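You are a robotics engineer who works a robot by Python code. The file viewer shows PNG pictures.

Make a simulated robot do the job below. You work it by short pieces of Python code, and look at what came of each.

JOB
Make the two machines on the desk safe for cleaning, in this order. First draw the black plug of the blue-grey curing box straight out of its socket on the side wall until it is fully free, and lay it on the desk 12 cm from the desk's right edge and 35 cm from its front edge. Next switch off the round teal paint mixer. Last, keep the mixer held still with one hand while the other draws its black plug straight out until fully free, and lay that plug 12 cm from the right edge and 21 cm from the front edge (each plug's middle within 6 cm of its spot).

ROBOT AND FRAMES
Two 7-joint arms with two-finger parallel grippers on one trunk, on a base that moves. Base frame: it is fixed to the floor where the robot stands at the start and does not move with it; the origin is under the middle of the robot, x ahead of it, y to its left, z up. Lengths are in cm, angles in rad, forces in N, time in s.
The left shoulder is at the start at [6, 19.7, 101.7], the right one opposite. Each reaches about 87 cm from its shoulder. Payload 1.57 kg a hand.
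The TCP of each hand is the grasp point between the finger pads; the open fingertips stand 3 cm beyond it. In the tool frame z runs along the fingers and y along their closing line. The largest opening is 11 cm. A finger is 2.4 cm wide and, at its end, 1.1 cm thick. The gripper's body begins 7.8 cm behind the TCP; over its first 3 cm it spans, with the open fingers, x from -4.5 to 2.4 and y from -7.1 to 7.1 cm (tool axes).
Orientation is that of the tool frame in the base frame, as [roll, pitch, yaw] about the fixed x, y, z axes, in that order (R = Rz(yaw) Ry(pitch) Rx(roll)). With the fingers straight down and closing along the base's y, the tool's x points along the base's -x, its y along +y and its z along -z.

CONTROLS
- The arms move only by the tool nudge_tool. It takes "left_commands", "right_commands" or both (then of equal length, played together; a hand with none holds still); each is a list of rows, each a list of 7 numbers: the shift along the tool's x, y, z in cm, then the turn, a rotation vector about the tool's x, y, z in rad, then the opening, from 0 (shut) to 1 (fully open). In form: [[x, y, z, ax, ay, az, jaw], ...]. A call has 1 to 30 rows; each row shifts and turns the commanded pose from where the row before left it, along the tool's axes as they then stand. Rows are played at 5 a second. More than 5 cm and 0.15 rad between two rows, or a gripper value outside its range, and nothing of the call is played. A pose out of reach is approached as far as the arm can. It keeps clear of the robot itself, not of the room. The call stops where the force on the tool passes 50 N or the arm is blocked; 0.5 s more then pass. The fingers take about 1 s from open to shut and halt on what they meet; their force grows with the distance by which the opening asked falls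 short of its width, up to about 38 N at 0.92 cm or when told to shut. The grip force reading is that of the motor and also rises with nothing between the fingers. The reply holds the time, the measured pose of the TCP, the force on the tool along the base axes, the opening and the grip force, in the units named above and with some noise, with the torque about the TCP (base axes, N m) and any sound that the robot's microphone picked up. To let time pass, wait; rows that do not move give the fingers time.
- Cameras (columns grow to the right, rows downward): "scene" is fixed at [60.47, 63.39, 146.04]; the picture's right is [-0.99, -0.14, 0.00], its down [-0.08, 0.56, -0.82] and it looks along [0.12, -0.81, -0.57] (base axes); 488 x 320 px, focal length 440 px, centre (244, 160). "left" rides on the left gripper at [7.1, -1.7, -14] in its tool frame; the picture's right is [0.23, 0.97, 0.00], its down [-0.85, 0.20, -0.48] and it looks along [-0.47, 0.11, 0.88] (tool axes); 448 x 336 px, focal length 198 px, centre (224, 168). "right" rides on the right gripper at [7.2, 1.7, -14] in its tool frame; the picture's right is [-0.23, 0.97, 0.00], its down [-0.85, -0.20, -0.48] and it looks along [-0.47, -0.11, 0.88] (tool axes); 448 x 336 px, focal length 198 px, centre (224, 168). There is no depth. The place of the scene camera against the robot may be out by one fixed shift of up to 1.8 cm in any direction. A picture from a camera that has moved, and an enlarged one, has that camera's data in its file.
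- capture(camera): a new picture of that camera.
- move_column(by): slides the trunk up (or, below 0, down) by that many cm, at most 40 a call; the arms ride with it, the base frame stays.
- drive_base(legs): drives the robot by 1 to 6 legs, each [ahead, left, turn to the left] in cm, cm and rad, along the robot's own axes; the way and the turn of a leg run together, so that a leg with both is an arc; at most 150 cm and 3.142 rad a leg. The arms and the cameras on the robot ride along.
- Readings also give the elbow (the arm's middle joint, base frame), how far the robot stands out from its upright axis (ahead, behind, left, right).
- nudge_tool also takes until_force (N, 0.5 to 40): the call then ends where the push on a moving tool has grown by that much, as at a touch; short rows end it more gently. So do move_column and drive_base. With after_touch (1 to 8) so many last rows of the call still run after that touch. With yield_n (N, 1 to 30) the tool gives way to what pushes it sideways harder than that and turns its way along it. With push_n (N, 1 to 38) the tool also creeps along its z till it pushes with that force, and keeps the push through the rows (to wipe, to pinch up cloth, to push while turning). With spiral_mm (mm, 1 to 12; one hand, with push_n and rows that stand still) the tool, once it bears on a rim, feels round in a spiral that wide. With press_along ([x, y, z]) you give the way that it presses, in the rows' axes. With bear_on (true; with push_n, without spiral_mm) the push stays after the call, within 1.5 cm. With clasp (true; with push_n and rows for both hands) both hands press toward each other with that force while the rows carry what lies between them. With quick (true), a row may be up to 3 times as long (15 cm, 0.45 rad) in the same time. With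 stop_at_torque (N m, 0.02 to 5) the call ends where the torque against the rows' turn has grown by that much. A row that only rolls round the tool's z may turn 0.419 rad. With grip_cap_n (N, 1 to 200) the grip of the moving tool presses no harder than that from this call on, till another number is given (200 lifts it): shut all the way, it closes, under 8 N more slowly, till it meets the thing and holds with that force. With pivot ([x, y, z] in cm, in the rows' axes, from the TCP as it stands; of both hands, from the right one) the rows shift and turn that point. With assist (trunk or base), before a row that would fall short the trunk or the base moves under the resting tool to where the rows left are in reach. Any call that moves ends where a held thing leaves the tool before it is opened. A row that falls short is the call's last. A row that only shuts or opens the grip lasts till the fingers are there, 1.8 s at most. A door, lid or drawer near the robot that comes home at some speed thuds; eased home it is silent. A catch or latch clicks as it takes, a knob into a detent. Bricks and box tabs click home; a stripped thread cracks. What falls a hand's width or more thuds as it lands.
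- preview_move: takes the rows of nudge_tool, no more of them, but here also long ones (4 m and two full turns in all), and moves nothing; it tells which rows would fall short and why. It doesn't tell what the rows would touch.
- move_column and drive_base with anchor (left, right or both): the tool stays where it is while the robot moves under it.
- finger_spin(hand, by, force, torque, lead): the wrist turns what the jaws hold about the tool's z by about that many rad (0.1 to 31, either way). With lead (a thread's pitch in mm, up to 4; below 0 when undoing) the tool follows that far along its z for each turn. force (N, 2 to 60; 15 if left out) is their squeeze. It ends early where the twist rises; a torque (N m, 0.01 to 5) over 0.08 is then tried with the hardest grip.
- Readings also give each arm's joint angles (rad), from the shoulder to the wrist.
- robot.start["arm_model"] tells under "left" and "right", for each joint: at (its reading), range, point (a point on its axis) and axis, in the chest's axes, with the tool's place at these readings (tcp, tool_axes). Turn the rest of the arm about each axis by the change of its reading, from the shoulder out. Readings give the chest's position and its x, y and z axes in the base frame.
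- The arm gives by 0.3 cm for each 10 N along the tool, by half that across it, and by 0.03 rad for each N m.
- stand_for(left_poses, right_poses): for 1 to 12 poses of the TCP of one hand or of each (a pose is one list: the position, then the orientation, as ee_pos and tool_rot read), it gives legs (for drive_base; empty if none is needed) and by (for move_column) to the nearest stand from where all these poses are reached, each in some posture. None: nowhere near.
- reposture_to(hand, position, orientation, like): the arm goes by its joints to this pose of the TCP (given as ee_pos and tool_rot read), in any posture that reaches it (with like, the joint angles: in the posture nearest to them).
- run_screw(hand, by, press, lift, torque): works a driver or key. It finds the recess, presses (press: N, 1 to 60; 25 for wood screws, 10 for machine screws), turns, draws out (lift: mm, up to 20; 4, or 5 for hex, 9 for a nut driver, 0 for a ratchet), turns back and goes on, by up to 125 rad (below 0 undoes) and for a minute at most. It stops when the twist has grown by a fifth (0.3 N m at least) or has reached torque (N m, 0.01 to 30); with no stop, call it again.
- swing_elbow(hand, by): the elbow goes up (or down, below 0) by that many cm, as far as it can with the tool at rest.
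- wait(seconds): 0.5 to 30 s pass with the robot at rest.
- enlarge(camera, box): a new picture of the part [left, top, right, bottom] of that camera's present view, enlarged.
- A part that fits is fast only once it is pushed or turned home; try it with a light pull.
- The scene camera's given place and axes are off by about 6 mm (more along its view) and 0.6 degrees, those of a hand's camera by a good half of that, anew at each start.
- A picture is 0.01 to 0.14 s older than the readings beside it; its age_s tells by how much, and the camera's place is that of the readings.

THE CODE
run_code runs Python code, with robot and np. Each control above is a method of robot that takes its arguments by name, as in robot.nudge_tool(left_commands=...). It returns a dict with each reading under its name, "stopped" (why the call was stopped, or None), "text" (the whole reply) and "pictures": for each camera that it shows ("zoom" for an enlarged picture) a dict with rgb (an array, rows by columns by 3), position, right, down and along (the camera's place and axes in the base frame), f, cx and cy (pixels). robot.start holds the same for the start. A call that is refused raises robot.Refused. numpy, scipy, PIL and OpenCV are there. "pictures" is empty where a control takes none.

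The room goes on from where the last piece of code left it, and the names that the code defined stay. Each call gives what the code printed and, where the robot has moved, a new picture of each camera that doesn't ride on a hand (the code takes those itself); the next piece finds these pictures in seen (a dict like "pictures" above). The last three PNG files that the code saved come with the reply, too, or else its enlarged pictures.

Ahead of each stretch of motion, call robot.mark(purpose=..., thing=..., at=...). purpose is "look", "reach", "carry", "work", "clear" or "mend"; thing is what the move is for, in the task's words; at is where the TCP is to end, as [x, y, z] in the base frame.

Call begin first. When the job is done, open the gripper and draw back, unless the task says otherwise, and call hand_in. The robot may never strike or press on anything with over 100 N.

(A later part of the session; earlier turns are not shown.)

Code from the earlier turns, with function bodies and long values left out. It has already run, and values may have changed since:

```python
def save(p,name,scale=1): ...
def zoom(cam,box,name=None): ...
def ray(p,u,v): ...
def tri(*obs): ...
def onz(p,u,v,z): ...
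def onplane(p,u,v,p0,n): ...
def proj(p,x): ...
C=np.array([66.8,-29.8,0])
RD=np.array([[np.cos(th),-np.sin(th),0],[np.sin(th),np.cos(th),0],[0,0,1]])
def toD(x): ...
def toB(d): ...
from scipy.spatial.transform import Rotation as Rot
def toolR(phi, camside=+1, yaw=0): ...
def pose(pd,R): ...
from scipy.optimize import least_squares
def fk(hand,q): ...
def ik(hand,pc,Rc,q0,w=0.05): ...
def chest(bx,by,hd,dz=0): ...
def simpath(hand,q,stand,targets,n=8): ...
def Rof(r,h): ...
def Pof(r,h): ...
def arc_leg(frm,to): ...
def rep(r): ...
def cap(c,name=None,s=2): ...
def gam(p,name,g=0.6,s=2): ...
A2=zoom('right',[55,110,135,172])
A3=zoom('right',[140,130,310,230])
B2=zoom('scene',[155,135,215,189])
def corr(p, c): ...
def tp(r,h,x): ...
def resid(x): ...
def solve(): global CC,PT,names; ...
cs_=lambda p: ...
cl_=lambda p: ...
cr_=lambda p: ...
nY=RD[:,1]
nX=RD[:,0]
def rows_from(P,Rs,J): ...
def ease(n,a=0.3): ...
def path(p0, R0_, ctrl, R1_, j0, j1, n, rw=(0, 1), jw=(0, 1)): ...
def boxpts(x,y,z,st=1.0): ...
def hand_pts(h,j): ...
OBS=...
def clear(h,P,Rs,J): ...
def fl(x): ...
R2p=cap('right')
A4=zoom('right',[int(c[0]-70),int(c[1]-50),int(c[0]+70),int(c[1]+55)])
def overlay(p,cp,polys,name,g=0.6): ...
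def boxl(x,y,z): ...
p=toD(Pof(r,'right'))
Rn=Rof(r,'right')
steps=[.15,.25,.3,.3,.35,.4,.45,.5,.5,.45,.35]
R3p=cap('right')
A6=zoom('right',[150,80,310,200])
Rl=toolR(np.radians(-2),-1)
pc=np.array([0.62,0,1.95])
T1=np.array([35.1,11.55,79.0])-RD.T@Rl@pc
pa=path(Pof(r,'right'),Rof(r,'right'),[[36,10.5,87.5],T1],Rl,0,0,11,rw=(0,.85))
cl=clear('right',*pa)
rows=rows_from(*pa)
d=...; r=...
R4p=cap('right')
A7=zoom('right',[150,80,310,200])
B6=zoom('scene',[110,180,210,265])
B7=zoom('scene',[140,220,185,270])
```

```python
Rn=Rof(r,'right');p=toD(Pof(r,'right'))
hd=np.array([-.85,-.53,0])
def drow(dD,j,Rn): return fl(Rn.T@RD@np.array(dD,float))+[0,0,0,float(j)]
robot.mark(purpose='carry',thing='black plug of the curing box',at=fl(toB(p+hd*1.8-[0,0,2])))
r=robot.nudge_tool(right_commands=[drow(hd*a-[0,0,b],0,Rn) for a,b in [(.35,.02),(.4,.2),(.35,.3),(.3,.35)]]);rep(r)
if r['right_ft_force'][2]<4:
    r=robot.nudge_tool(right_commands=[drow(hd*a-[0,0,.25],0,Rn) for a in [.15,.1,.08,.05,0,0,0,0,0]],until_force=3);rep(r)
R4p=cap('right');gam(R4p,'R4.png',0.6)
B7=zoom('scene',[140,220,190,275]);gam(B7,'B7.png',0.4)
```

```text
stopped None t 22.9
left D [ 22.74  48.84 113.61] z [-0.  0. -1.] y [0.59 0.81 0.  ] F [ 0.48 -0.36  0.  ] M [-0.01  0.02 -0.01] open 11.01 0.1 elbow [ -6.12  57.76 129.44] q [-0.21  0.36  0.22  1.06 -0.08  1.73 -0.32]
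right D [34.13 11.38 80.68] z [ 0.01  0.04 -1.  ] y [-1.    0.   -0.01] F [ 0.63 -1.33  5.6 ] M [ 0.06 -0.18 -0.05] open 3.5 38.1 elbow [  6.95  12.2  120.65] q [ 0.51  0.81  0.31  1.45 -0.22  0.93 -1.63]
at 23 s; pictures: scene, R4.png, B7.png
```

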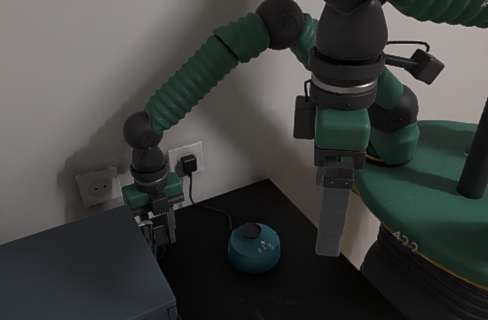

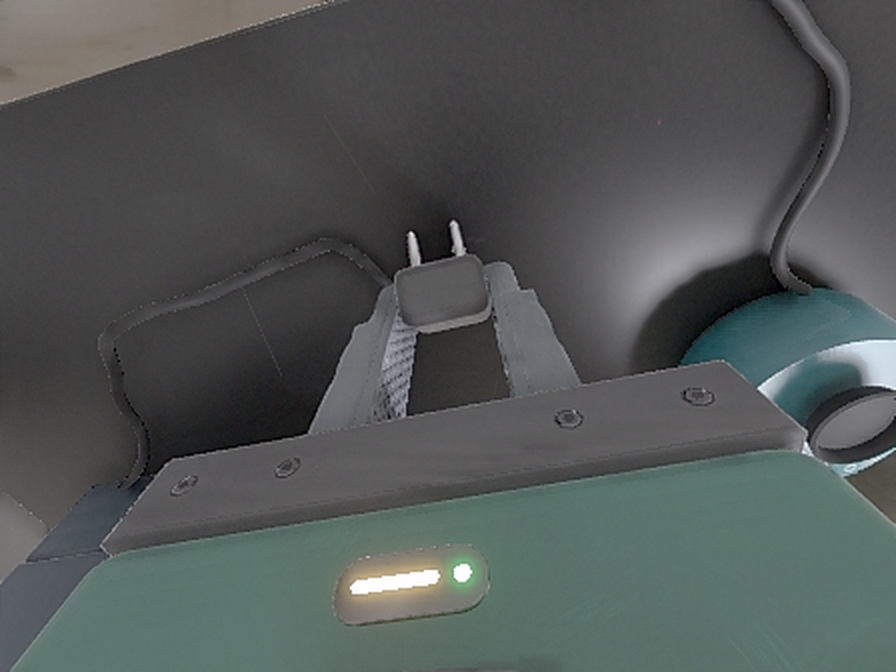

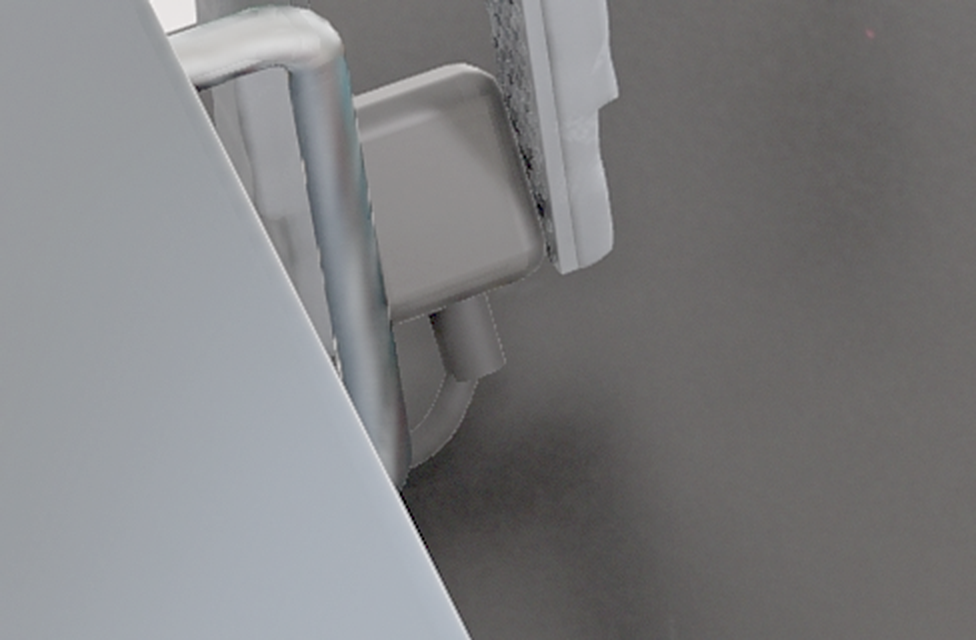

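```python
robot.mark(purpose='clear',thing='black plug of the curing box',at=fl(Pof(r,'right')))
r=robot.nudge_tool(right_commands=[[0,0,0,0,0,0,j/11] for j in (3.1,3.45,3.8,4.4,5.6)]);rep(r);print(r['text'][-60:])
R5p=cap('right');gam(R5p,'R5.png',0.6)
B8=zoom('scene',[140,220,190,275]);gam(B8,'B8.png',0.4)
```

```text
stopped None t 24.9
left D [ 22.77  48.83 113.6 ] z [-0.    0.01 -1.  ] y [0.59 0.81 0.  ] F [ 0.56 -0.41 -0.5 ] M [ 0.02 -0.01  0.  ] open 11.01 0.0 elbow [ -6.12  57.76 129.44] q [-0.21  0.36  0.22  1.06 -0.08  1.73 -0.32]
right D [34.15 11.42 80.65] z [ 0.01  0.05 -1.  ] y [-1.   -0.   -0.01] F [-0.5  0.5  1.2] M [-0.02 -0.02  0.  ] open 5.58 0.6 elbow [  6.92  12.33 120.82] q [ 0.51  0.81  0.31  1.44 -0.22  0.93 -1.64]
 -0.0024], [-0.6652, 0.7466, 0.0012], [0.0026, 0.0007, 1.0]]
at 25 s; pictures: scene, R5.png, B8.png
```

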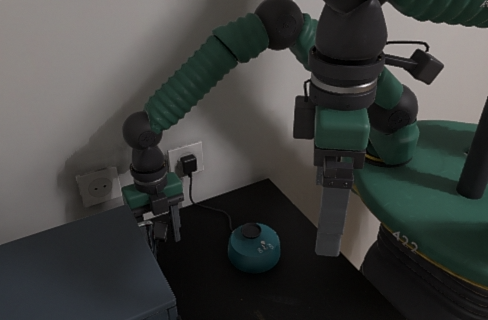

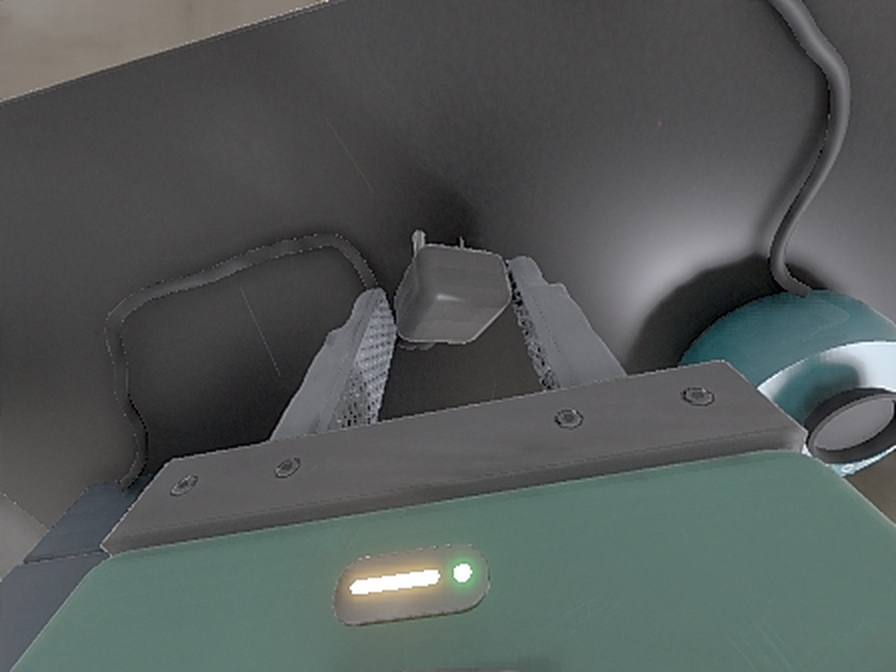

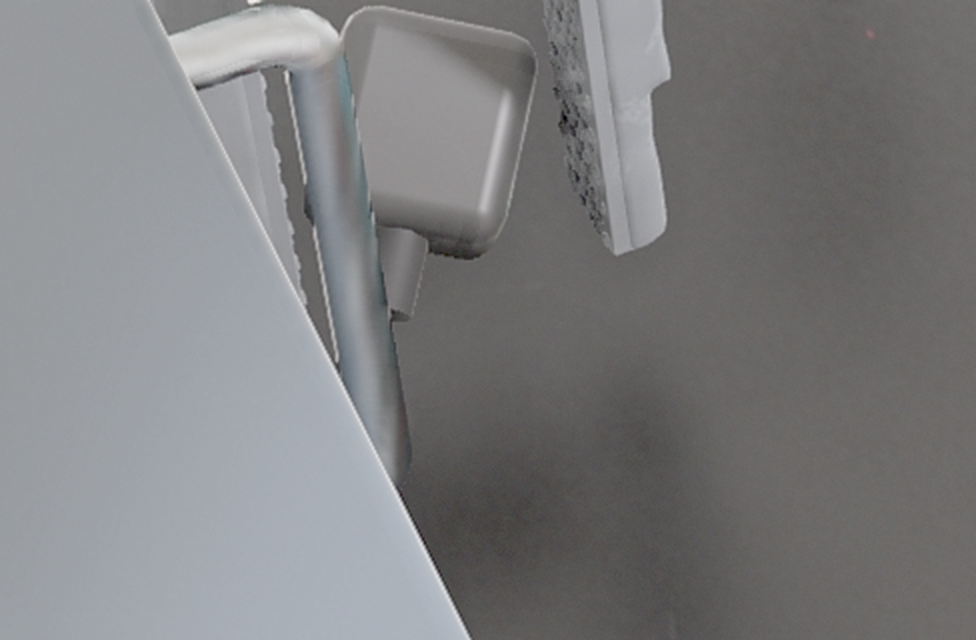

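```python
r=robot.nudge_tool(right_commands=[[0,0,0,0,0,0,j/11] for j in (6.6,7.8,9.2)]);rep(r);print(r['text'][-60:])
R5p=cap('right');gam(R5p,'R5.png',0.6)
B8=zoom('scene',[140,210,200,275]);gam(B8,'B8.png',0.4)
```

```text
stopped None t 26.3
left D [ 22.78  48.83 113.59] z [-0.    0.01 -1.  ] y [0.59 0.81 0.  ] F [ 0.34 -0.38 -0.5 ] M [-0.01  0.02  0.02] open 11.01 0.0 elbow [ -6.12  57.76 129.44] q [-0.21  0.36  0.22  1.06 -0.08  1.73 -0.32]
right D [34.18 11.23 80.5 ] z [ 0.01  0.04 -1.  ] y [-1.   -0.   -0.01] F [-0.11 -0.66 -0.2 ] M [0.   0.   0.04] open 9.18 0.0 elbow [  6.85  12.03 120.81] q [ 0.51  0.81  0.31  1.45 -0.22  0.92 -1.64]
 -0.0025], [-0.6652, 0.7466, 0.0012], [0.0026, 0.0008, 1.0]]
at 26 s; pictures: scene, R5.png, B8.png
```

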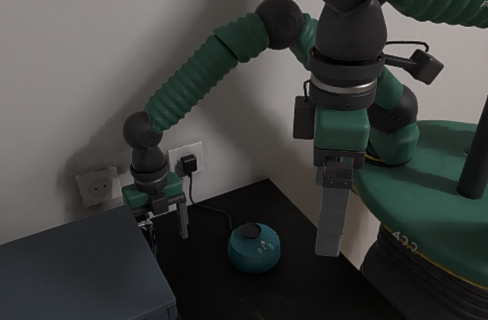

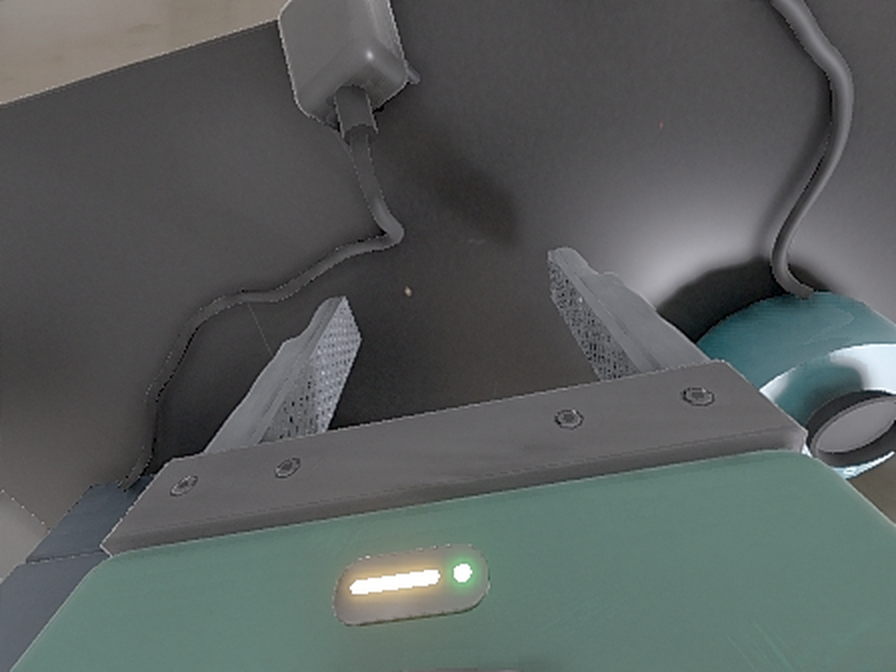

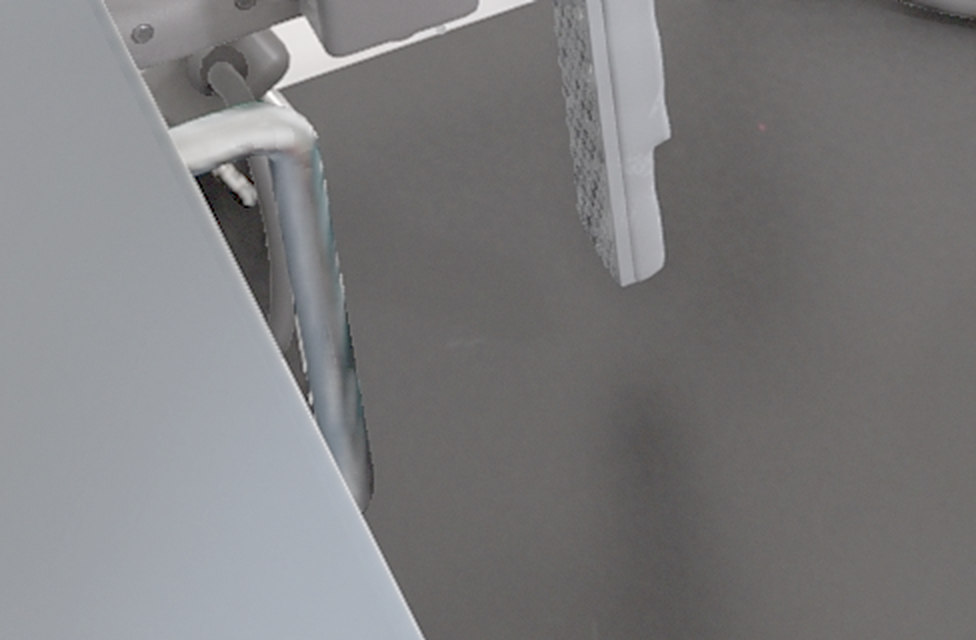

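```python
Ra=cap('right');gam(Ra,'Ra.png',0.6)
r=robot.wait(seconds=1.0);rep(r);print(r['text'][-80:])
R6p=cap('right');gam(R6p,'R6.png',0.6)
B9=zoom('scene',[120,190,210,270]);gam(B9,'B9.png',0.4)
```

```text
stopped None t 27.3
left D [ 22.78  48.83 113.59] z [-0.    0.01 -1.  ] y [0.59 0.81 0.  ] F [-0.24 -0.32  0.3 ] M [ 0.04 -0.    0.03] open 11.01 0.1 elbow [ -6.12  57.76 129.44] q [-0.21  0.36  0.22  1.06 -0.08  1.73 -0.32]
right D [34.18 11.23 80.51] z [ 0.01  0.04 -1.  ] y [-1.   -0.   -0.01] F [-0.38  0.16  0.4 ] M [0. 0. 0.] open 9.18 0.1 elbow [  6.85  12.03 120.81] q [ 0.51  0.81  0.31  1.45 -0.22  0.92 -1.64]
s: [[0.7466, 0.6652, -0.0025], [-0.6652, 0.7466, 0.0012], [0.0026, 0.0008, 1.0]]
at 27 s; pictures: scene, Ra.png, R6.png, B9.png
```

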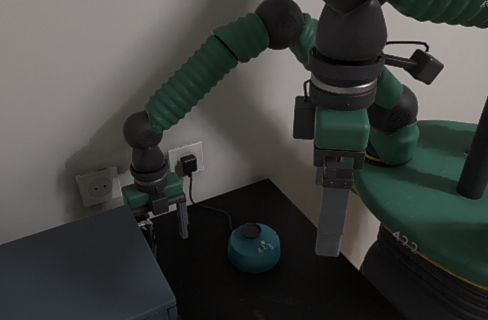

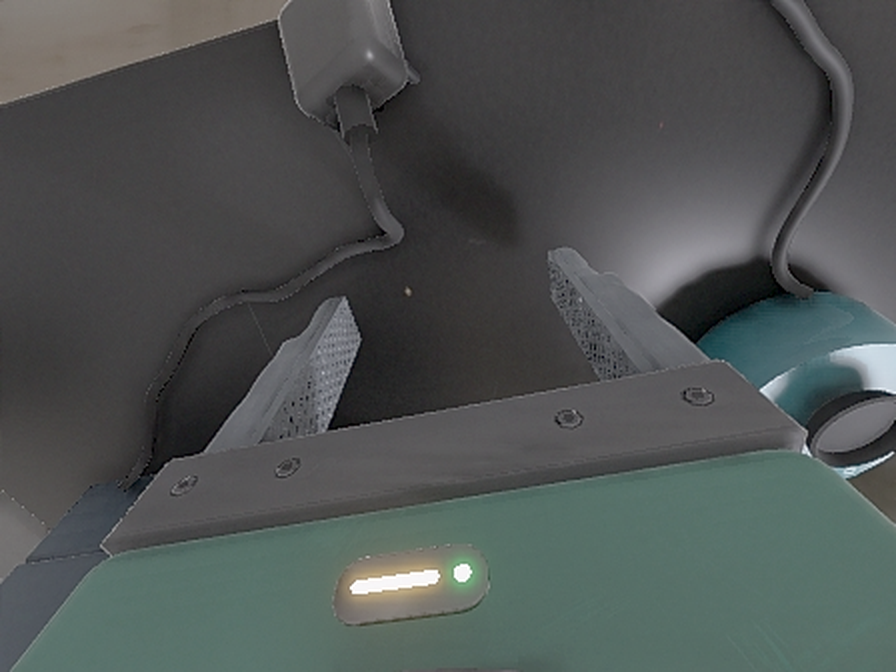

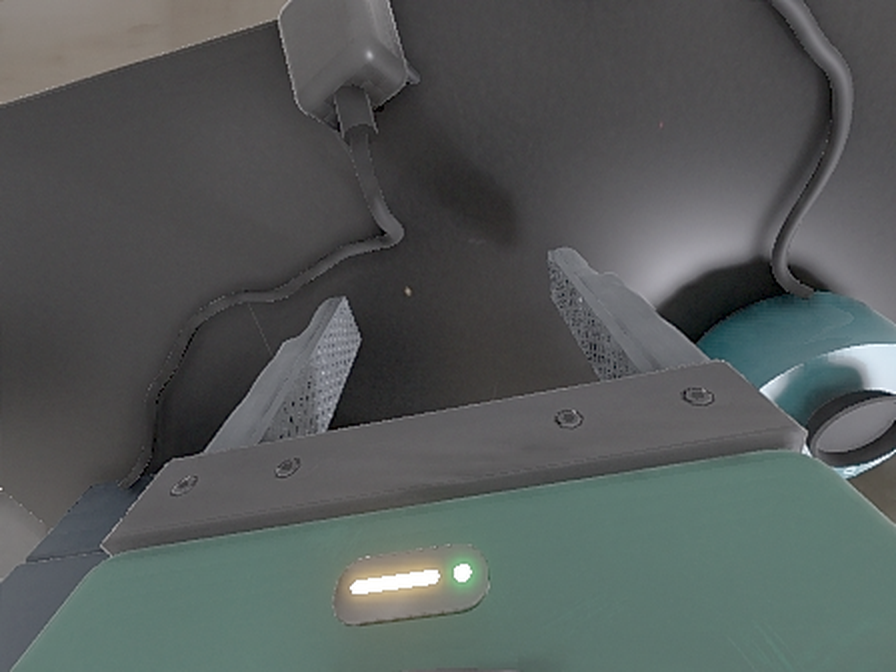

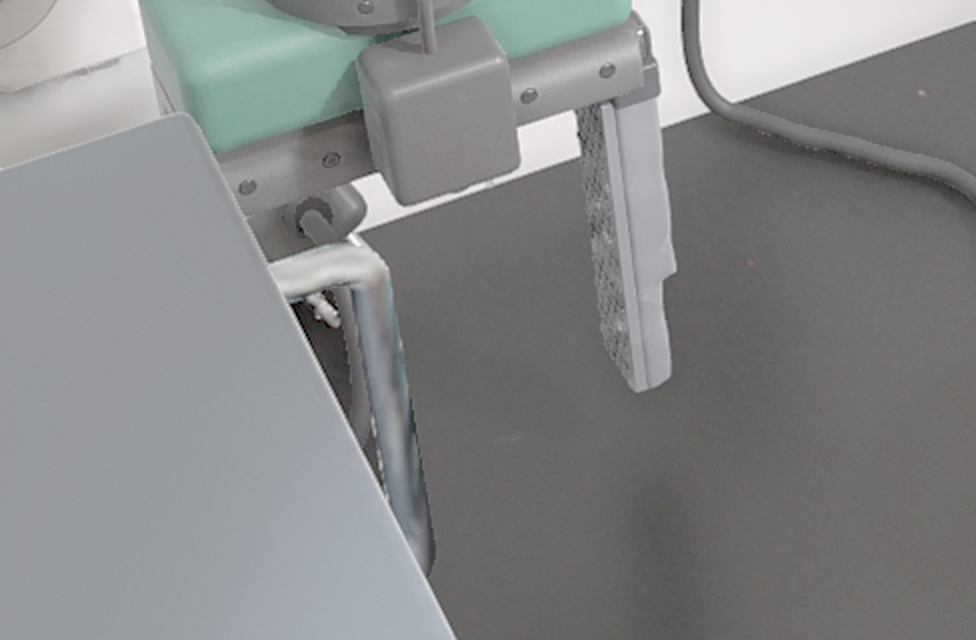

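```python
A8=zoom('right',[110,0,260,135]);gam(A8,'A8.png',0.6)
B10=zoom('scene',[130,205,170,250]);gam(B10,'B10.png',0.4)
x,e=tri((cr_(R6p),359/2,132/2),(cs_(B9),313/2,215/2));print('relief end',toD(x),e)
x,e=tri((cr_(R6p),417/2,78/2),(cs_(B9),372/2,255/2));print('prong',toD(x),e)
print('cable',[toD(onz(cr_(R6p),u/2,v/2,74.95)) for u,v in [(395,235),(340,252),(275,295),(220,305),(160,385),(150,440)]])
print(toD(onz(cs_(B9),360/2,430/2,74.95)))
print(toD(R6p['position']),[(k,A8[k],B10[k]) for k in ('f','cx','cy')])
```

```text
relief end [35.46  3.86 79.56] [0.02, 0.02]
prong [33.6   2.65 76.25] [0.16, 0.16]
cable [array([36.22,  8.56, 74.95]), array([39.12,  8.78, 74.95]), array([43.29, 10.24, 74.95]), array([46.41, 10.13, 74.95]), array([52.68, 14.22, 74.95]), array([56.01, 18.18, 74.95])]
[35.99  7.82 74.95]
[32.3   3.33 94.18] [('f', 493.7, 3126.0), ('cx', 321.1, 912.4), ('cy', 418.1, -320.0)]
at 27 s; pictures: A8.png, B10.png
```

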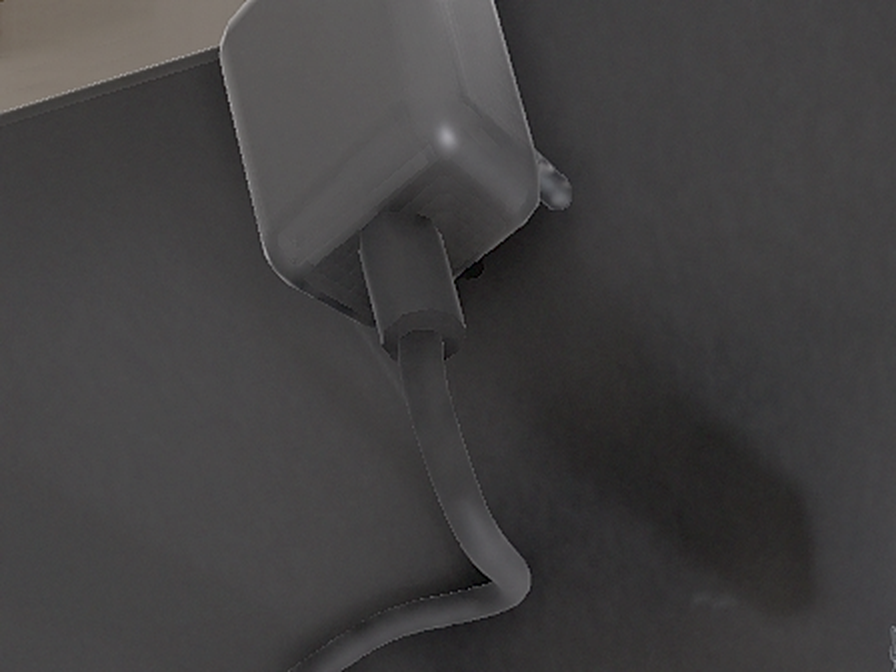

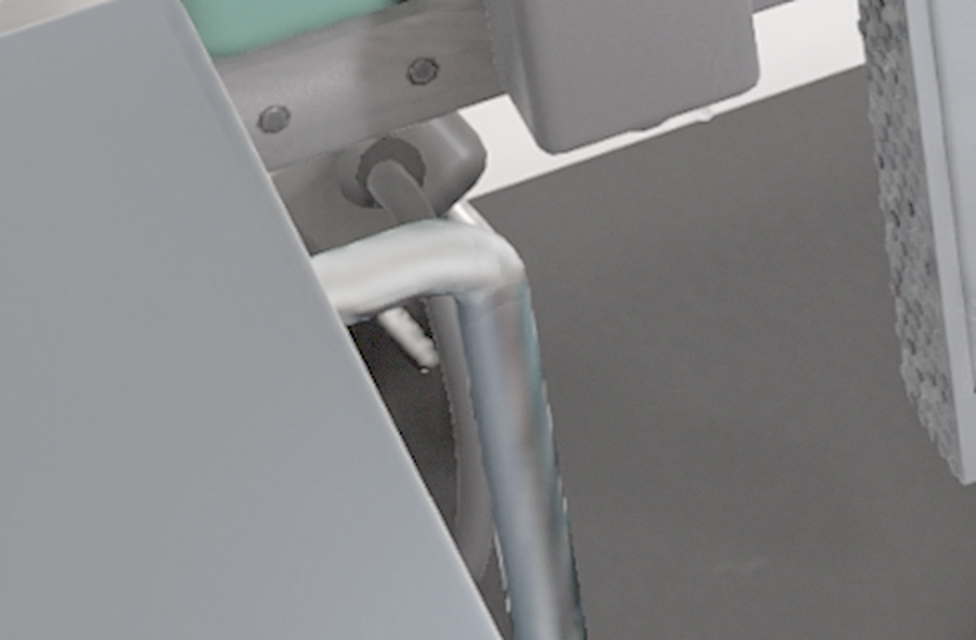

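```python
x,e=tri((cs_(B2),550/2,494/2),(cr_(A2),600/2,255/2));print('relief end plug2',toD(x),e)
print('plug2 face',[toD(onplane(cs_(B2),u/2,v/2,toB([0,0.65,0]),nY)) for u,v in [(470,318),(628,268),(637,420),(480,472)]])
# rounded-box model: fit silhouette lines + points
half=np.array([1.78,1.17,1.85]);rr=0.45
corn=np.array([[a,b,c] for a in(-1,1) for b in(-1,1) for c in(-1,1)])*(half-rr)
import cv2
sph=np.array([[np.cos(a)*np.cos(b),np.sin(a)*np.cos(b),np.sin(b)] for a in np.linspace(0,6.28,16,endpoint=False) for b in np.linspace(-1.57,1.57,9)])*rr
body=(corn[:,None]+sph[None]).reshape(-1,3)
def projD(p,W):
    r_=(W@RD.T+C)-p['position'];z=r_@p['along'];return np.c_[p['cx']+p['f']*(r_@p['right'])/z,p['cy']+p['f']*(r_@p['down'])/z]
from scipy.spatial import ConvexHull
def sil(p,W,pts):
    h=ConvexHull(projD(p,W));return (np.array(pts)@h.equations[:,:2].T+h.equations[:,2]).max(1)
def fitplug(c0,Rp0,sils,pts):
    def f(x):
        Rp=Rot.from_rotvec(x[3:]).as_matrix()@Rp0;o=[]
        for p,q in sils: o+=list(sil(p,body@Rp.T+x[:3],np.array(q)/2))
        for p,m,uv,w in pts: o+=list(w*(projD(p,(Rp@np.array(m)+x[:3])[None])[0]-np.array(uv)/2))
        return o
    s=least_squares(f,np.r_[c0,0,0,0],x_scale=[1,1,1,.3,.3,.3]);print('res',np.array(s.fun))
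    return s.x[:3],Rot.from_rotvec(s.x[3:]).as_matrix()@Rp0
u_=-np.array([.1,.75,.65]);w_=np.array([.8,.35,-.5]);u_/=np.linalg.norm(u_);w_-=u_*(w_@u_);w_/=np.linalg.norm(w_)
Rp0=np.column_stack([w_,np.cross(u_,w_),u_])
rel=[0,0.1,-3.45]
cP,RP=fitplug([35.3,1.5,77.5],Rp0,[(cr_(A8),[(221,50),(240,150),(262,245),(290,287),(340,313),(490,255),(530,222),(537,170),(515,75),(495,5),(243,5)]),(cs_(B10),[(465,120),(487,160),(460,200)])],
  [(cr_(A8),rel,(424,336),1),(cs_(B10),rel,(391,171),1),(cr_(A8),[-.95,-2.9,0],(558,193),1),(cs_(B10),[.95,-2.9,0],(427,357),1),(cr_(A8),[.95,-2.9,0],(470,265),.5)])
print(cP);print(RP);W=body@RP.T+cP;print('lowest',W[W[:,2].argmin()],'prongs',RP@[.95,-2.9,0]+cP,RP@[-.95,-2.9,0]+cP,'minY',W[:,1].min())
```

```text
relief end plug2 [22.19  0.08 83.41] [0.06, 0.06]
plug2 face [array([23.7 ,  0.65, 88.61]), array([20.42,  0.65, 88.69]), array([20.5 ,  0.65, 85.06]), array([23.83,  0.65, 84.97])]
res [-0.36 -1.11 -1.7   2.85  1.43  3.92  3.11 -1.51 -0.13 -0.95  3.37 -0.05
 -0.4   1.9   1.35  4.    0.6   1.66  0.18  2.64 -1.6  -1.19 -0.16  0.46]
[35.65  1.4  77.38]
[[ 0.91  0.41  0.07]
 [ 0.3  -0.54 -0.78]
 [-0.28  0.73 -0.62]]
lowest [36.68  1.04 75.16] prongs [35.33  3.26 74.98] [33.6   2.69 75.52] minY -0.9403781490738579
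at 27 s; pictures: none, as the robot has not moved
```

```python
def vline(obs):
    A=[];b=[]
    for p,u,v in obs:
        o,d=ray(p,u,v);o=toD(o);d=RD.T@d;n=np.array([-d[1],d[0]]);n/=np.linalg.norm(n);A.append(n);b.append(n@o[:2])
    return np.linalg.lstsq(np.array(A),np.array(b),rcond=None)[0]
hb=vline([(cs_(B9),374/2,300/2),(cs_(B9),412/2,520/2),(cr_(A3),413/2,370/2),(cr_(A3),406/2,460/2)]);print('handle',hb)
print(toD(onplane(cs_(B9),362/2,252/2,toB([hb[0],hb[1],0]),nY)),toD(onplane(cs_(B9),420/2,570/2,toB([hb[0],hb[1],0]),nY)))
print('box corner',toD(onplane(cs_(B9),188/2,112/2,toB([0,20.55,0]),nY)),toD(onz(cr_(A3),199,158.5,75.4)))
print('wall',toD(onz(cr_(A4),400/2,138/2,90.95)))
OBS['handle']=((hb[0]-.6,41),(hb[1]-.6,hb[1]+.6),(82,96));OBS['box']=((40.6,65),(20.5,42.8),(74,98.2));OBS['wall']=((-100,100),(-20,-2.5),(0,250));OBS['desk']=((0,70),(-.5,150),(71,74.9))
OBS['plate1']=((38,46.5),(-3,-1.5),(82.4,91));OBS['plate2']=((17.9,26.4),(-3,-1.55),(82.4,91))
def toolR2(phi,yaw,roll,camside=-1):
    return RD@Rot.from_euler('z',np.radians(yaw)).as_matrix()@Rot.from_euler('y',np.radians(roll)).as_matrix()@RD.T@toolR(np.radians(phi),camside)
for phi in (24,27,30):
    Rq=toolR2(phi,17,10);G=cP-(RD.T@Rq)[:,2]*2.2
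    print(phi,G,(RD.T@Rq)[:,1],clear('right',[toB(G)],[Rq],[.6]))
for phi,yaw,X,Y in [(15,0,33.3,12),(20,0,33.3,12),(20,-15,33,12),(25,-15,32.5,11.5),(20,-30,33,12),(25,-45,33,12),(25,-70,33,11.5),(25,30,33,12),(25,45,34,12)]:
    Rq=toolR2(phi,yaw,0);G=np.array([X,Y,77.2])-(RD.T@Rq)[:,2]*2.2
    c_=clear('right',[toB(G)],[Rq],[.6]);print(phi,yaw,X,Y,{k:c_[k] for k in ('box','handle','desk','wall')})
```

```text
handle [37.92 22.05]
[37.98 22.05 94.2 ] [37.94 22.05 84.23]
box corner [40.72 20.55 98.15] [40.74 20.62 75.4 ]
wall [42.04 -2.28 90.95]
24 [35.72  2.35 79.36] [-0.94 -0.29  0.17] {'wall': (1.3, 'fing'), 'plate1': (4.5, 'cam'), 'plate2': (4.9, 'body'), 'box': (4.3, 'body'), 'handle': (5.3, 'body'), 'desk': (0.5, 'fing'), 'pot': (29.3, 'body')}
27 [35.68  2.45 79.31] [-0.94 -0.29  0.17] {'wall': (1.2, 'fing'), 'plate1': (4.7, 'fing'), 'plate2': (5.1, 'body'), 'box': (3.6, 'body'), 'handle': (4.0, 'body'), 'desk': (0.5, 'fing'), 'pot': (28.6, 'body')}
30 [35.64  2.54 79.25] [-0.94 -0.29  0.17] {'wall': (1.2, 'fing'), 'plate1': (4.9, 'fing'), 'plate2': (5.2, 'fing'), 'box': (2.9, 'body'), 'handle': (3.0, 'body'), 'desk': (0.4, 'fing'), 'pot': (27.7, 'body')}
15 0 33.3 12 {'box': (0.4, 'body'), 'handle': (1.3, 'body'), 'desk': (1.2, 'fing'), 'wall': (9.4, 'cam')}
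20 0 33.3 12 {'box': (0.2, 'body'), 'handle': (0.2, 'body'), 'desk': (1.1, 'fing'), 'wall': (10.9, 'cam')}
20 -15 33 12 {'box': (1.0, 'body'), 'handle': (0.2, 'body'), 'desk': (1.1, 'fing'), 'wall': (11.0, 'cam')}
25 -15 32.5 11.5 {'box': (0.5, 'body'), 'handle': (0.0, 'body'), 'desk': (1.1, 'fing'), 'wall': (11.5, 'fing')}
20 -30 33 12 {'box': (0.5, 'body'), 'handle': (0.2, 'body'), 'desk': (1.1, 'fing'), 'wall': (11.1, 'fing')}
25 -45 33 12 {'box': (0.0, 'body'), 'handle': (0.0, 'body'), 'desk': (1.1, 'fing'), 'wall': (10.4, 'fing')}
25 -70 33 11.5 {'box': (0.3, 'body'), 'handle': (0.0, 'body'), 'desk': (1.1, 'fing'), 'wall': (8.0, 'body')}
25 30 33 12 {'box': (3.7, 'body'), 'handle': (1.4, 'body'), 'desk': (1.1, 'fing'), 'wall': (11.0, 'cam')}
25 45 34 12 {'box': (3.6, 'body'), 'handle': (1.9, 'body'), 'desk': (1.1, 'fing'), 'wall': (10.4, 'fing')}
at 27 s; pictures: none, as the robot has not moved
```

```python
def hand_pts(h,j):
    o=5.5*j;cy=1.7 if h=='right' else -1.7
    a=np.linspace(0,2*np.pi,16,endpoint=False)
    ring=np.array([[rr*np.cos(t),rr*np.sin(t),z] for z,rr in [(-13,3.5),(-14.5,3.6),(-16,3.9),(-17.5,3.9),(-19,3.7),(-20.5,3.9),(-22,4.2),(-24.3,4.8),(-27,4.2)] for t in a])
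    b=boxpts((-4.5,2.4),(-7.1,7.1),(-12.5,-7.8),.7);b=b[b[:,0]>=-4.51+np.clip((np.abs(b[:,1])-2.2)/4.9,0,1)*2.0]
    return dict(fing=np.r_[boxpts((-1.2,1.2),(o,o+1.1),(0,3)),boxpts((-1.2,1.2),(-o-1.1,-o),(0,3)),boxpts((-1.3,1.3),(o,o+1.8),(-7.8,0)),boxpts((-1.3,1.3),(-o-1.8,-o),(-7.8,0))],
      body=np.r_[b,ring],cam=boxpts((4,9.5),(cy-1.6,cy+1.6),(-17.3,-13.6),1.5))
Rq=toolR2(25,16,9);zq=(RD.T@Rq)[:,2];Gq=cP-zq*2.3;preq=Gq-zq*4.5+[0,.4,0];print(Gq,preq)
pa=path(Pof(r,'right'),Rof(r,'right'),[[34.3,10.5,86],[35.5,6.5,86.5],preq],Rq,9.2/11,6/11,12,rw=(0.05,.9))
print(clear('right',*pa));rows=rows_from(*pa)
print(clear('right',[toB(Gq)],[Rq],[6/11]))
for phi,yaw,X,Y in [(20,16,32.5,12),(15,16,33,12),(20,25,33,12),(20,30,33,12.5),(15,25,33,12.5),(22,35,33,12.5)]:
    Rq2=toolR2(phi,yaw,0);G=np.array([X,Y,77.2])-(RD.T@Rq2)[:,2]*2.3
    c_=clear('right',[toB(G)],[Rq2],[.6]);print(phi,yaw,X,Y,{k:c_[k] for k in ('box','handle','desk','wall')})
```

```text
[35.69  2.42 79.44] [35.78  4.82 83.46]
{'wall': (3.4, 'cam'), 'plate1': (5.0, 'fing'), 'plate2': (5.8, 'cam'), 'box': (4.8, 'body'), 'handle': (5.4, 'body'), 'desk': (2.5, 'fing'), 'pot': (26.9, 'body')}
{'wall': (1.4, 'fing'), 'plate1': (4.5, 'fing'), 'plate2': (4.9, 'body'), 'box': (4.2, 'body'), 'handle': (5.0, 'body'), 'desk': (0.7, 'fing'), 'pot': (29.8, 'body')}
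20 16 32.5 12 {'box': (3.0, 'body'), 'handle': (0.6, 'body'), 'desk': (1.2, 'fing'), 'wall': (10.2, 'cam')}
15 16 33 12 {'box': (2.6, 'body'), 'handle': (1.6, 'body'), 'desk': (1.3, 'fing'), 'wall': (8.7, 'cam')}
20 25 33 12 {'box': (3.4, 'body'), 'handle': (0.8, 'body'), 'desk': (1.2, 'fing'), 'wall': (9.9, 'cam')}
20 30 33 12.5 {'box': (3.5, 'body'), 'handle': (1.1, 'body'), 'desk': (1.2, 'fing'), 'wall': (10.3, 'cam')}
15 25 33 12.5 {'box': (3.2, 'body'), 'handle': (0.7, 'body'), 'desk': (1.3, 'fing'), 'wall': (9.0, 'cam')}
22 35 33 12.5 {'box': (3.7, 'body'), 'handle': (1.6, 'body'), 'desk': (1.2, 'fing'), 'wall': (10.8, 'cam')}
at 27 s; pictures: none, as the robot has not moved
```

```python
robot.mark(purpose='mend',thing='black plug of the curing box',at=fl(toB(Gq)))
r=robot.nudge_tool(right_commands=rows);rep(r)
R7p=cap('right');gam(R7p,'R7.png',0.6)
c=proj(R7p,toB(cP))
A9=zoom('right',[int(c[0]-55),int(c[1]-40),int(c[0]+55),int(c[1]+45)])
def plug_polys(cP,RP):
    L=[[RP@np.array(a)+cP for a in l] for l in boxl((-half[0],half[0]),(-half[1],half[1]),(-half[2],half[2]))]
    L+=[[RP@np.array([s,-1.17,0])+cP,RP@np.array([s,-3.05,0])+cP] for s in(-.95,.95)]+[[RP@np.array([0,.3,-1.85])+cP,RP@np.array([0,.3,-3.4])+cP]]
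    return L
overlay(A9,cr_(A9),plug_polys(cP,RP),'A9.png')
B11=zoom('scene',[115,190,195,260]);overlay(B11,cs_(B11),plug_polys(cP,RP),'B11.png',.45)
```

```text
stopped None t 30.0
left D [ 22.78  48.83 113.59] z [-0.    0.01 -1.  ] y [0.59 0.81 0.  ] F [-0.11  1.2   0.5 ] M [-0.01 -0.03  0.04] open 11.01 0.1 elbow [ -6.12  57.76 129.44] q [-0.21  0.36  0.22  1.06 -0.08  1.73 -0.31]
right D [35.54  4.89 83.4 ] z [-0.03 -0.45 -0.89] y [-0.95 -0.26  0.17] F [ 0.59  0.81 -1.  ] M [0.   0.   0.02] open 5.95 0.2 elbow [  8.8   17.28 120.06] q [ 0.26  0.83  0.1   1.36 -0.65  1.04 -1.61]
at 30 s; pictures: scene, R7.png, A9.png, B11.png
```

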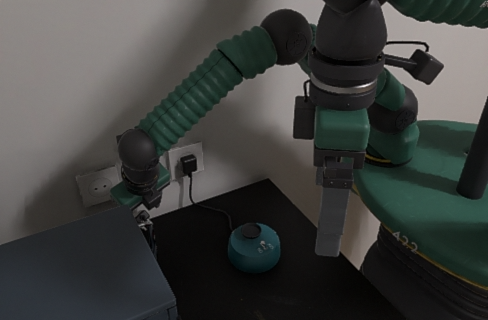

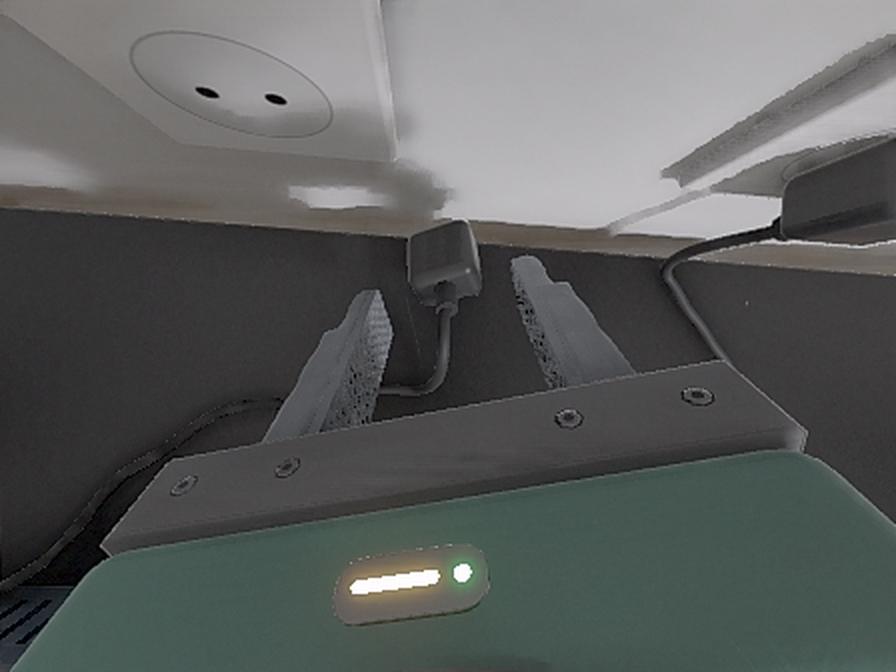

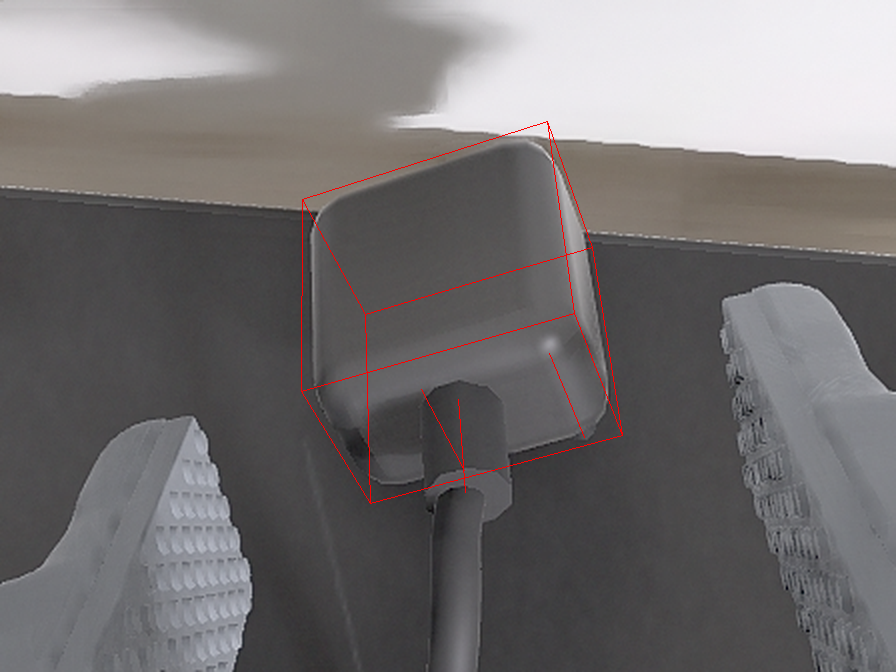

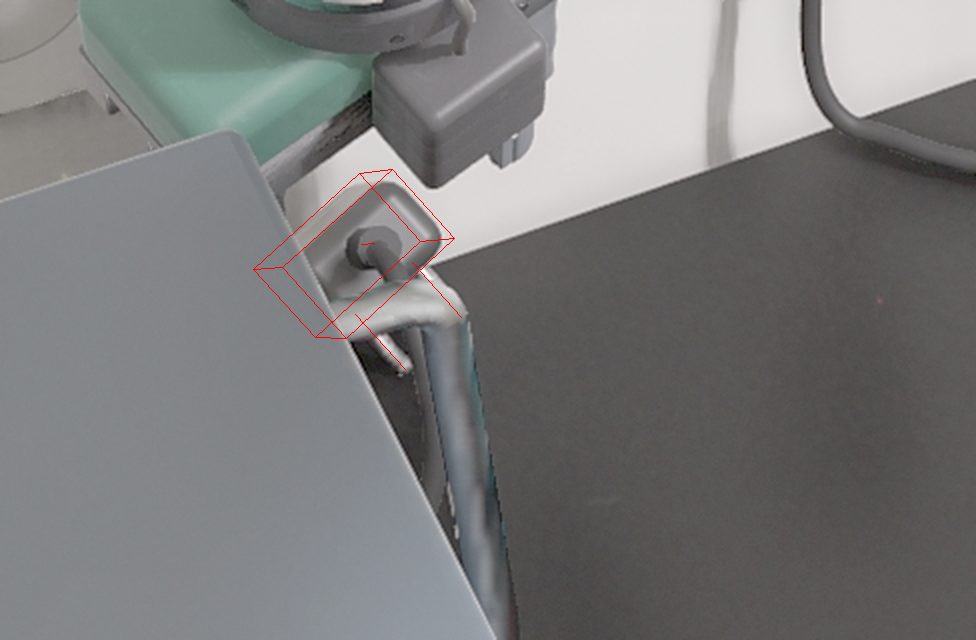

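```python
x,e=tri((cr_(R6p),397/2,236/2),(cr_(R7p),436/2,386/2));print('bend',toD(x),e)
x,e=tri((cr_(R6p),397/2,236/2),(cr_(R7p),436/2,386/2),(cs_(B9),360/2,430/2));print('bend',toD(x),e)
print('R7',[toD(onz(cr_(R7p),u/2,v/2,75.25)) for u,v in [(436,386),(390,391),(270,404),(215,412),(170,445),(120,475),(60,545),(5,585)]])
print('R6',[toD(onz(cr_(R6p),u/2,v/2,75.25)) for u,v in [(397,236),(340,252),(275,295),(220,305),(185,335),(160,385),(150,440),(128,483)]])
print('R2',[toD(onz(cr_(R2p),u/2,v/2,75.25)) for u,v in [(463,280),(460,297),(442,318),(422,358),(390,382),(378,410)]])
print('R4',[toD(onz(cr_(R4p),u/2,v/2,75.25)) for u,v in [(385,280),(335,245),(245,280),(110,335),(120,400),(140,450)]])
print('R3',[toD(onz(cr_(R3p),u/2,v/2,75.25)) for u,v in [(445,330),(418,360)]])
# mixer lead
for a,b in [((710,232),(557,0)),]: pass
x,e=tri((cr_(R2p),709/2,232/2),(cr_(R7p),670/2,272/2),(cs_(B6),735/2,165/2),(cr_(A2),785/2,160/2));print('mixer lead bend',toD(x),e)
x,e=tri((cr_(R6p),661/2,125/2),(cr_(R7p),746/2,303/2),(cs_(B11),880/2,300/2));print('speck on desk',toD(x),e)
A10=zoom('right',[0,130,260,325]);gam(A10,'A10.png',0.5)
```

```text
bend [35.67  7.98 77.38] [0.0, 0.0]
bend [35.9   8.37 75.55] [0.16, 0.33, 0.21]
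R7 [array([35.56,  8.31, 75.25]), array([38.24,  8.76, 75.25]), array([45.05,  9.9 , 75.25]), array([48.08, 10.52, 75.25]), array([50.45, 12.53, 75.25]), array([53.06, 14.37, 75.25]), array([56.08, 18.47, 75.25]), array([58.87, 20.82, 75.25])]
R6 [array([36.08,  8.55, 75.25]), array([39.02,  8.7 , 75.25]), array([43.12, 10.13, 75.25]), array([46.19, 10.03, 75.25]), array([49.  , 11.27, 75.25]), array([52.36, 14.06, 75.25]), array([55.64, 17.95, 75.25]), array([59.68, 21.35, 75.25])]
R2 [array([41.98, -0.3 , 75.25]), array([42.52,  1.09, 75.25]), array([44.39,  2.55, 75.25]), array([46.75,  5.59, 75.25]), array([49.9 ,  7.08, 75.25]), array([51.39,  9.25, 75.25])]
R4 [array([37.33, 10.78, 75.25]), array([39.14,  8.5 , 75.25]), array([44.26,  9.19, 75.25]), array([53.04, 10.51, 75.25]), array([55.43, 14.68, 75.25]), array([56.86, 18.74, 75.25])]
R3 [array([43.73,  4.02, 75.25]), array([46.07,  5.75, 75.25])]
mixer lead bend [22.35  0.57 76.13] [0.19, 0.12, 0.03, 0.1]
speck on desk [22.85  5.21 76.93] [2.07, 4.52, 2.7]
at 30 s; pictures: A10.png
```

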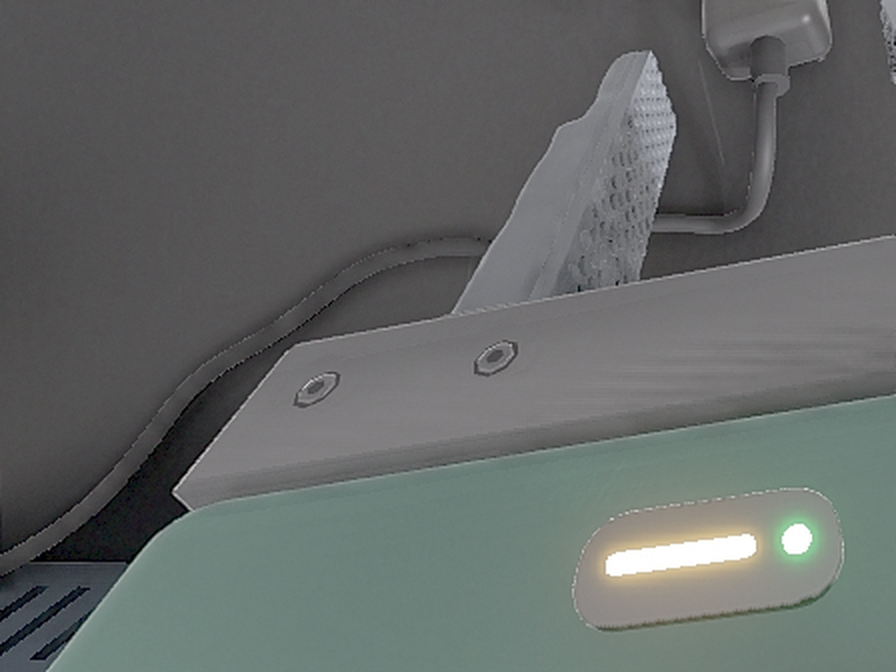

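```python
Rq=toolR2(25,17,11);zq=(RD.T@Rq)[:,2];Gq=cP-zq*2.3
robot.mark(purpose='mend',thing='black plug of the curing box',at=fl(toB(Gq)))
pa=path(Pof(r,'right'),Rof(r,'right'),[Gq],Rq,6/11,5.4/11,8)
print(clear('right',*pa))
r=robot.nudge_tool(right_commands=rows_from(*pa),until_force=4);rep(r)
if not r['stopped'] and np.linalg.norm(toD(Pof(r,'right'))-Gq)<0.45:
    r=robot.nudge_tool(right_commands=[[0,0,0,0,0,0,0]],grip_cap_n=20);rep(r)
R8p=cap('right');gam(R8p,'R8.png',0.6)
for phi,yaw,roll,X,Y in [(18,-30,0,32.5,11.5),(18,-30,-8,32.5,11.5),(15,-45,-8,32.5,11.5),(20,-60,0,32,11),(20,-60,8,32,11.5),(22,-75,10,32.5,11.5),(22,-90,10,32.5,11.5),(18,-45,8,32,11.3),(18,0,-6,32.5,11.5),(18,-15,-6,32.5,11.5)]:
    Rq2=toolR2(phi,yaw,roll);G=np.array([X,Y,77.3])-(RD.T@Rq2)[:,2]*2.3
    c_=clear('right',[toB(G)],[Rq2],[.6]);print(phi,yaw,roll,X,Y,{k:c_[k] for k in ('box','handle','desk','wall')})
```

```text
{'wall': (1.5, 'fing'), 'plate1': (4.6, 'fing'), 'plate2': (5.2, 'body'), 'box': (3.7, 'body'), 'handle': (4.7, 'body'), 'desk': (0.6, 'fing'), 'pot': (28.8, 'body')}
stopped None t 32.5
left D [ 22.78  48.83 113.59] z [-0.    0.01 -1.  ] y [0.59 0.81 0.  ] F [0.16 0.38 0.4 ] M [-0.    0.03  0.03] open 11.01 0.0 elbow [ -6.12  57.76 129.44] q [-0.21  0.36  0.22  1.06 -0.08  1.73 -0.31]
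right D [35.64  2.54 79.25] z [-0.04 -0.45 -0.89] y [-0.94 -0.29  0.18] F [0.5 0.  0.3] M [-0.05 -0.02  0.01] open 5.34 0.1 elbow [  9.99  15.89 117.68] q [ 0.29  0.92  0.09  1.33 -0.67  0.98 -1.64]
stopped None t 33.6
left D [ 22.77  48.82 113.59] z [-0.    0.01 -1.  ] y [0.59 0.81 0.  ] F [ 0.12 -0.34  0.5 ] M [-0.02 -0.01  0.  ] open 11.01 0.1 elbow [ -6.12  57.76 129.44] q [-0.21  0.36  0.22  1.06 -0.08  1.73 -0.31]
right D [35.63  2.5  79.29] z [-0.04 -0.45 -0.89] y [-0.94 -0.29  0.19] F [ 0.02 -0.14 -1.3 ] M [ 0.02 -0.03  0.02] open 3.59 18.1 elbow [ 10.24  15.99 117.68] q [ 0.29  0.92  0.09  1.32 -0.67  0.99 -1.65]
18 -30 0 32.5 11.5 {'box': (1.5, 'body'), 'handle': (1.3, 'body'), 'desk': (1.4, 'fing'), 'wall': (10.5, 'cam')}
18 -30 -8 32.5 11.5 {'box': (3.4, 'body'), 'handle': (1.4, 'body'), 'desk': (0.8, 'fing'), 'wall': (10.6, 'fing')}
15 -45 -8 32.5 11.5 {'box': (2.7, 'body'), 'handle': (1.8, 'body'), 'desk': (0.8, 'fing'), 'wall': (9.9, 'fing')}
20 -60 0 32 11 {'box': (1.7, 'body'), 'handle': (2.1, 'body'), 'desk': (1.3, 'fing'), 'wall': (8.0, 'body')}
20 -60 8 32 11.5 {'box': (3.7, 'body'), 'handle': (2.6, 'body'), 'desk': (0.7, 'fing'), 'wall': (7.3, 'body')}
22 -75 10 32.5 11.5 {'box': (3.2, 'body'), 'handle': (3.2, 'body'), 'desk': (0.6, 'fing'), 'wall': (5.7, 'body')}
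22 -90 10 32.5 11.5 {'box': (4.1, 'body'), 'handle': (4.4, 'body'), 'desk': (0.6, 'fing'), 'wall': (4.5, 'body')}
18 -45 8 32 11.3 {'box': (2.5, 'body'), 'handle': (3.3, 'body'), 'desk': (0.8, 'fing'), 'wall': (8.4, 'body')}
18 0 -6 32.5 11.5 {'box': (3.4, 'body'), 'handle': (2.6, 'body'), 'desk': (0.9, 'fing'), 'wall': (9.9, 'cam')}
18 -15 -6 32.5 11.5 {'box': (3.6, 'body'), 'handle': (2.4, 'body'), 'desk': (0.9, 'fing'), 'wall': (10.5, 'cam')}
at 34 s; pictures: scene, R8.png
```

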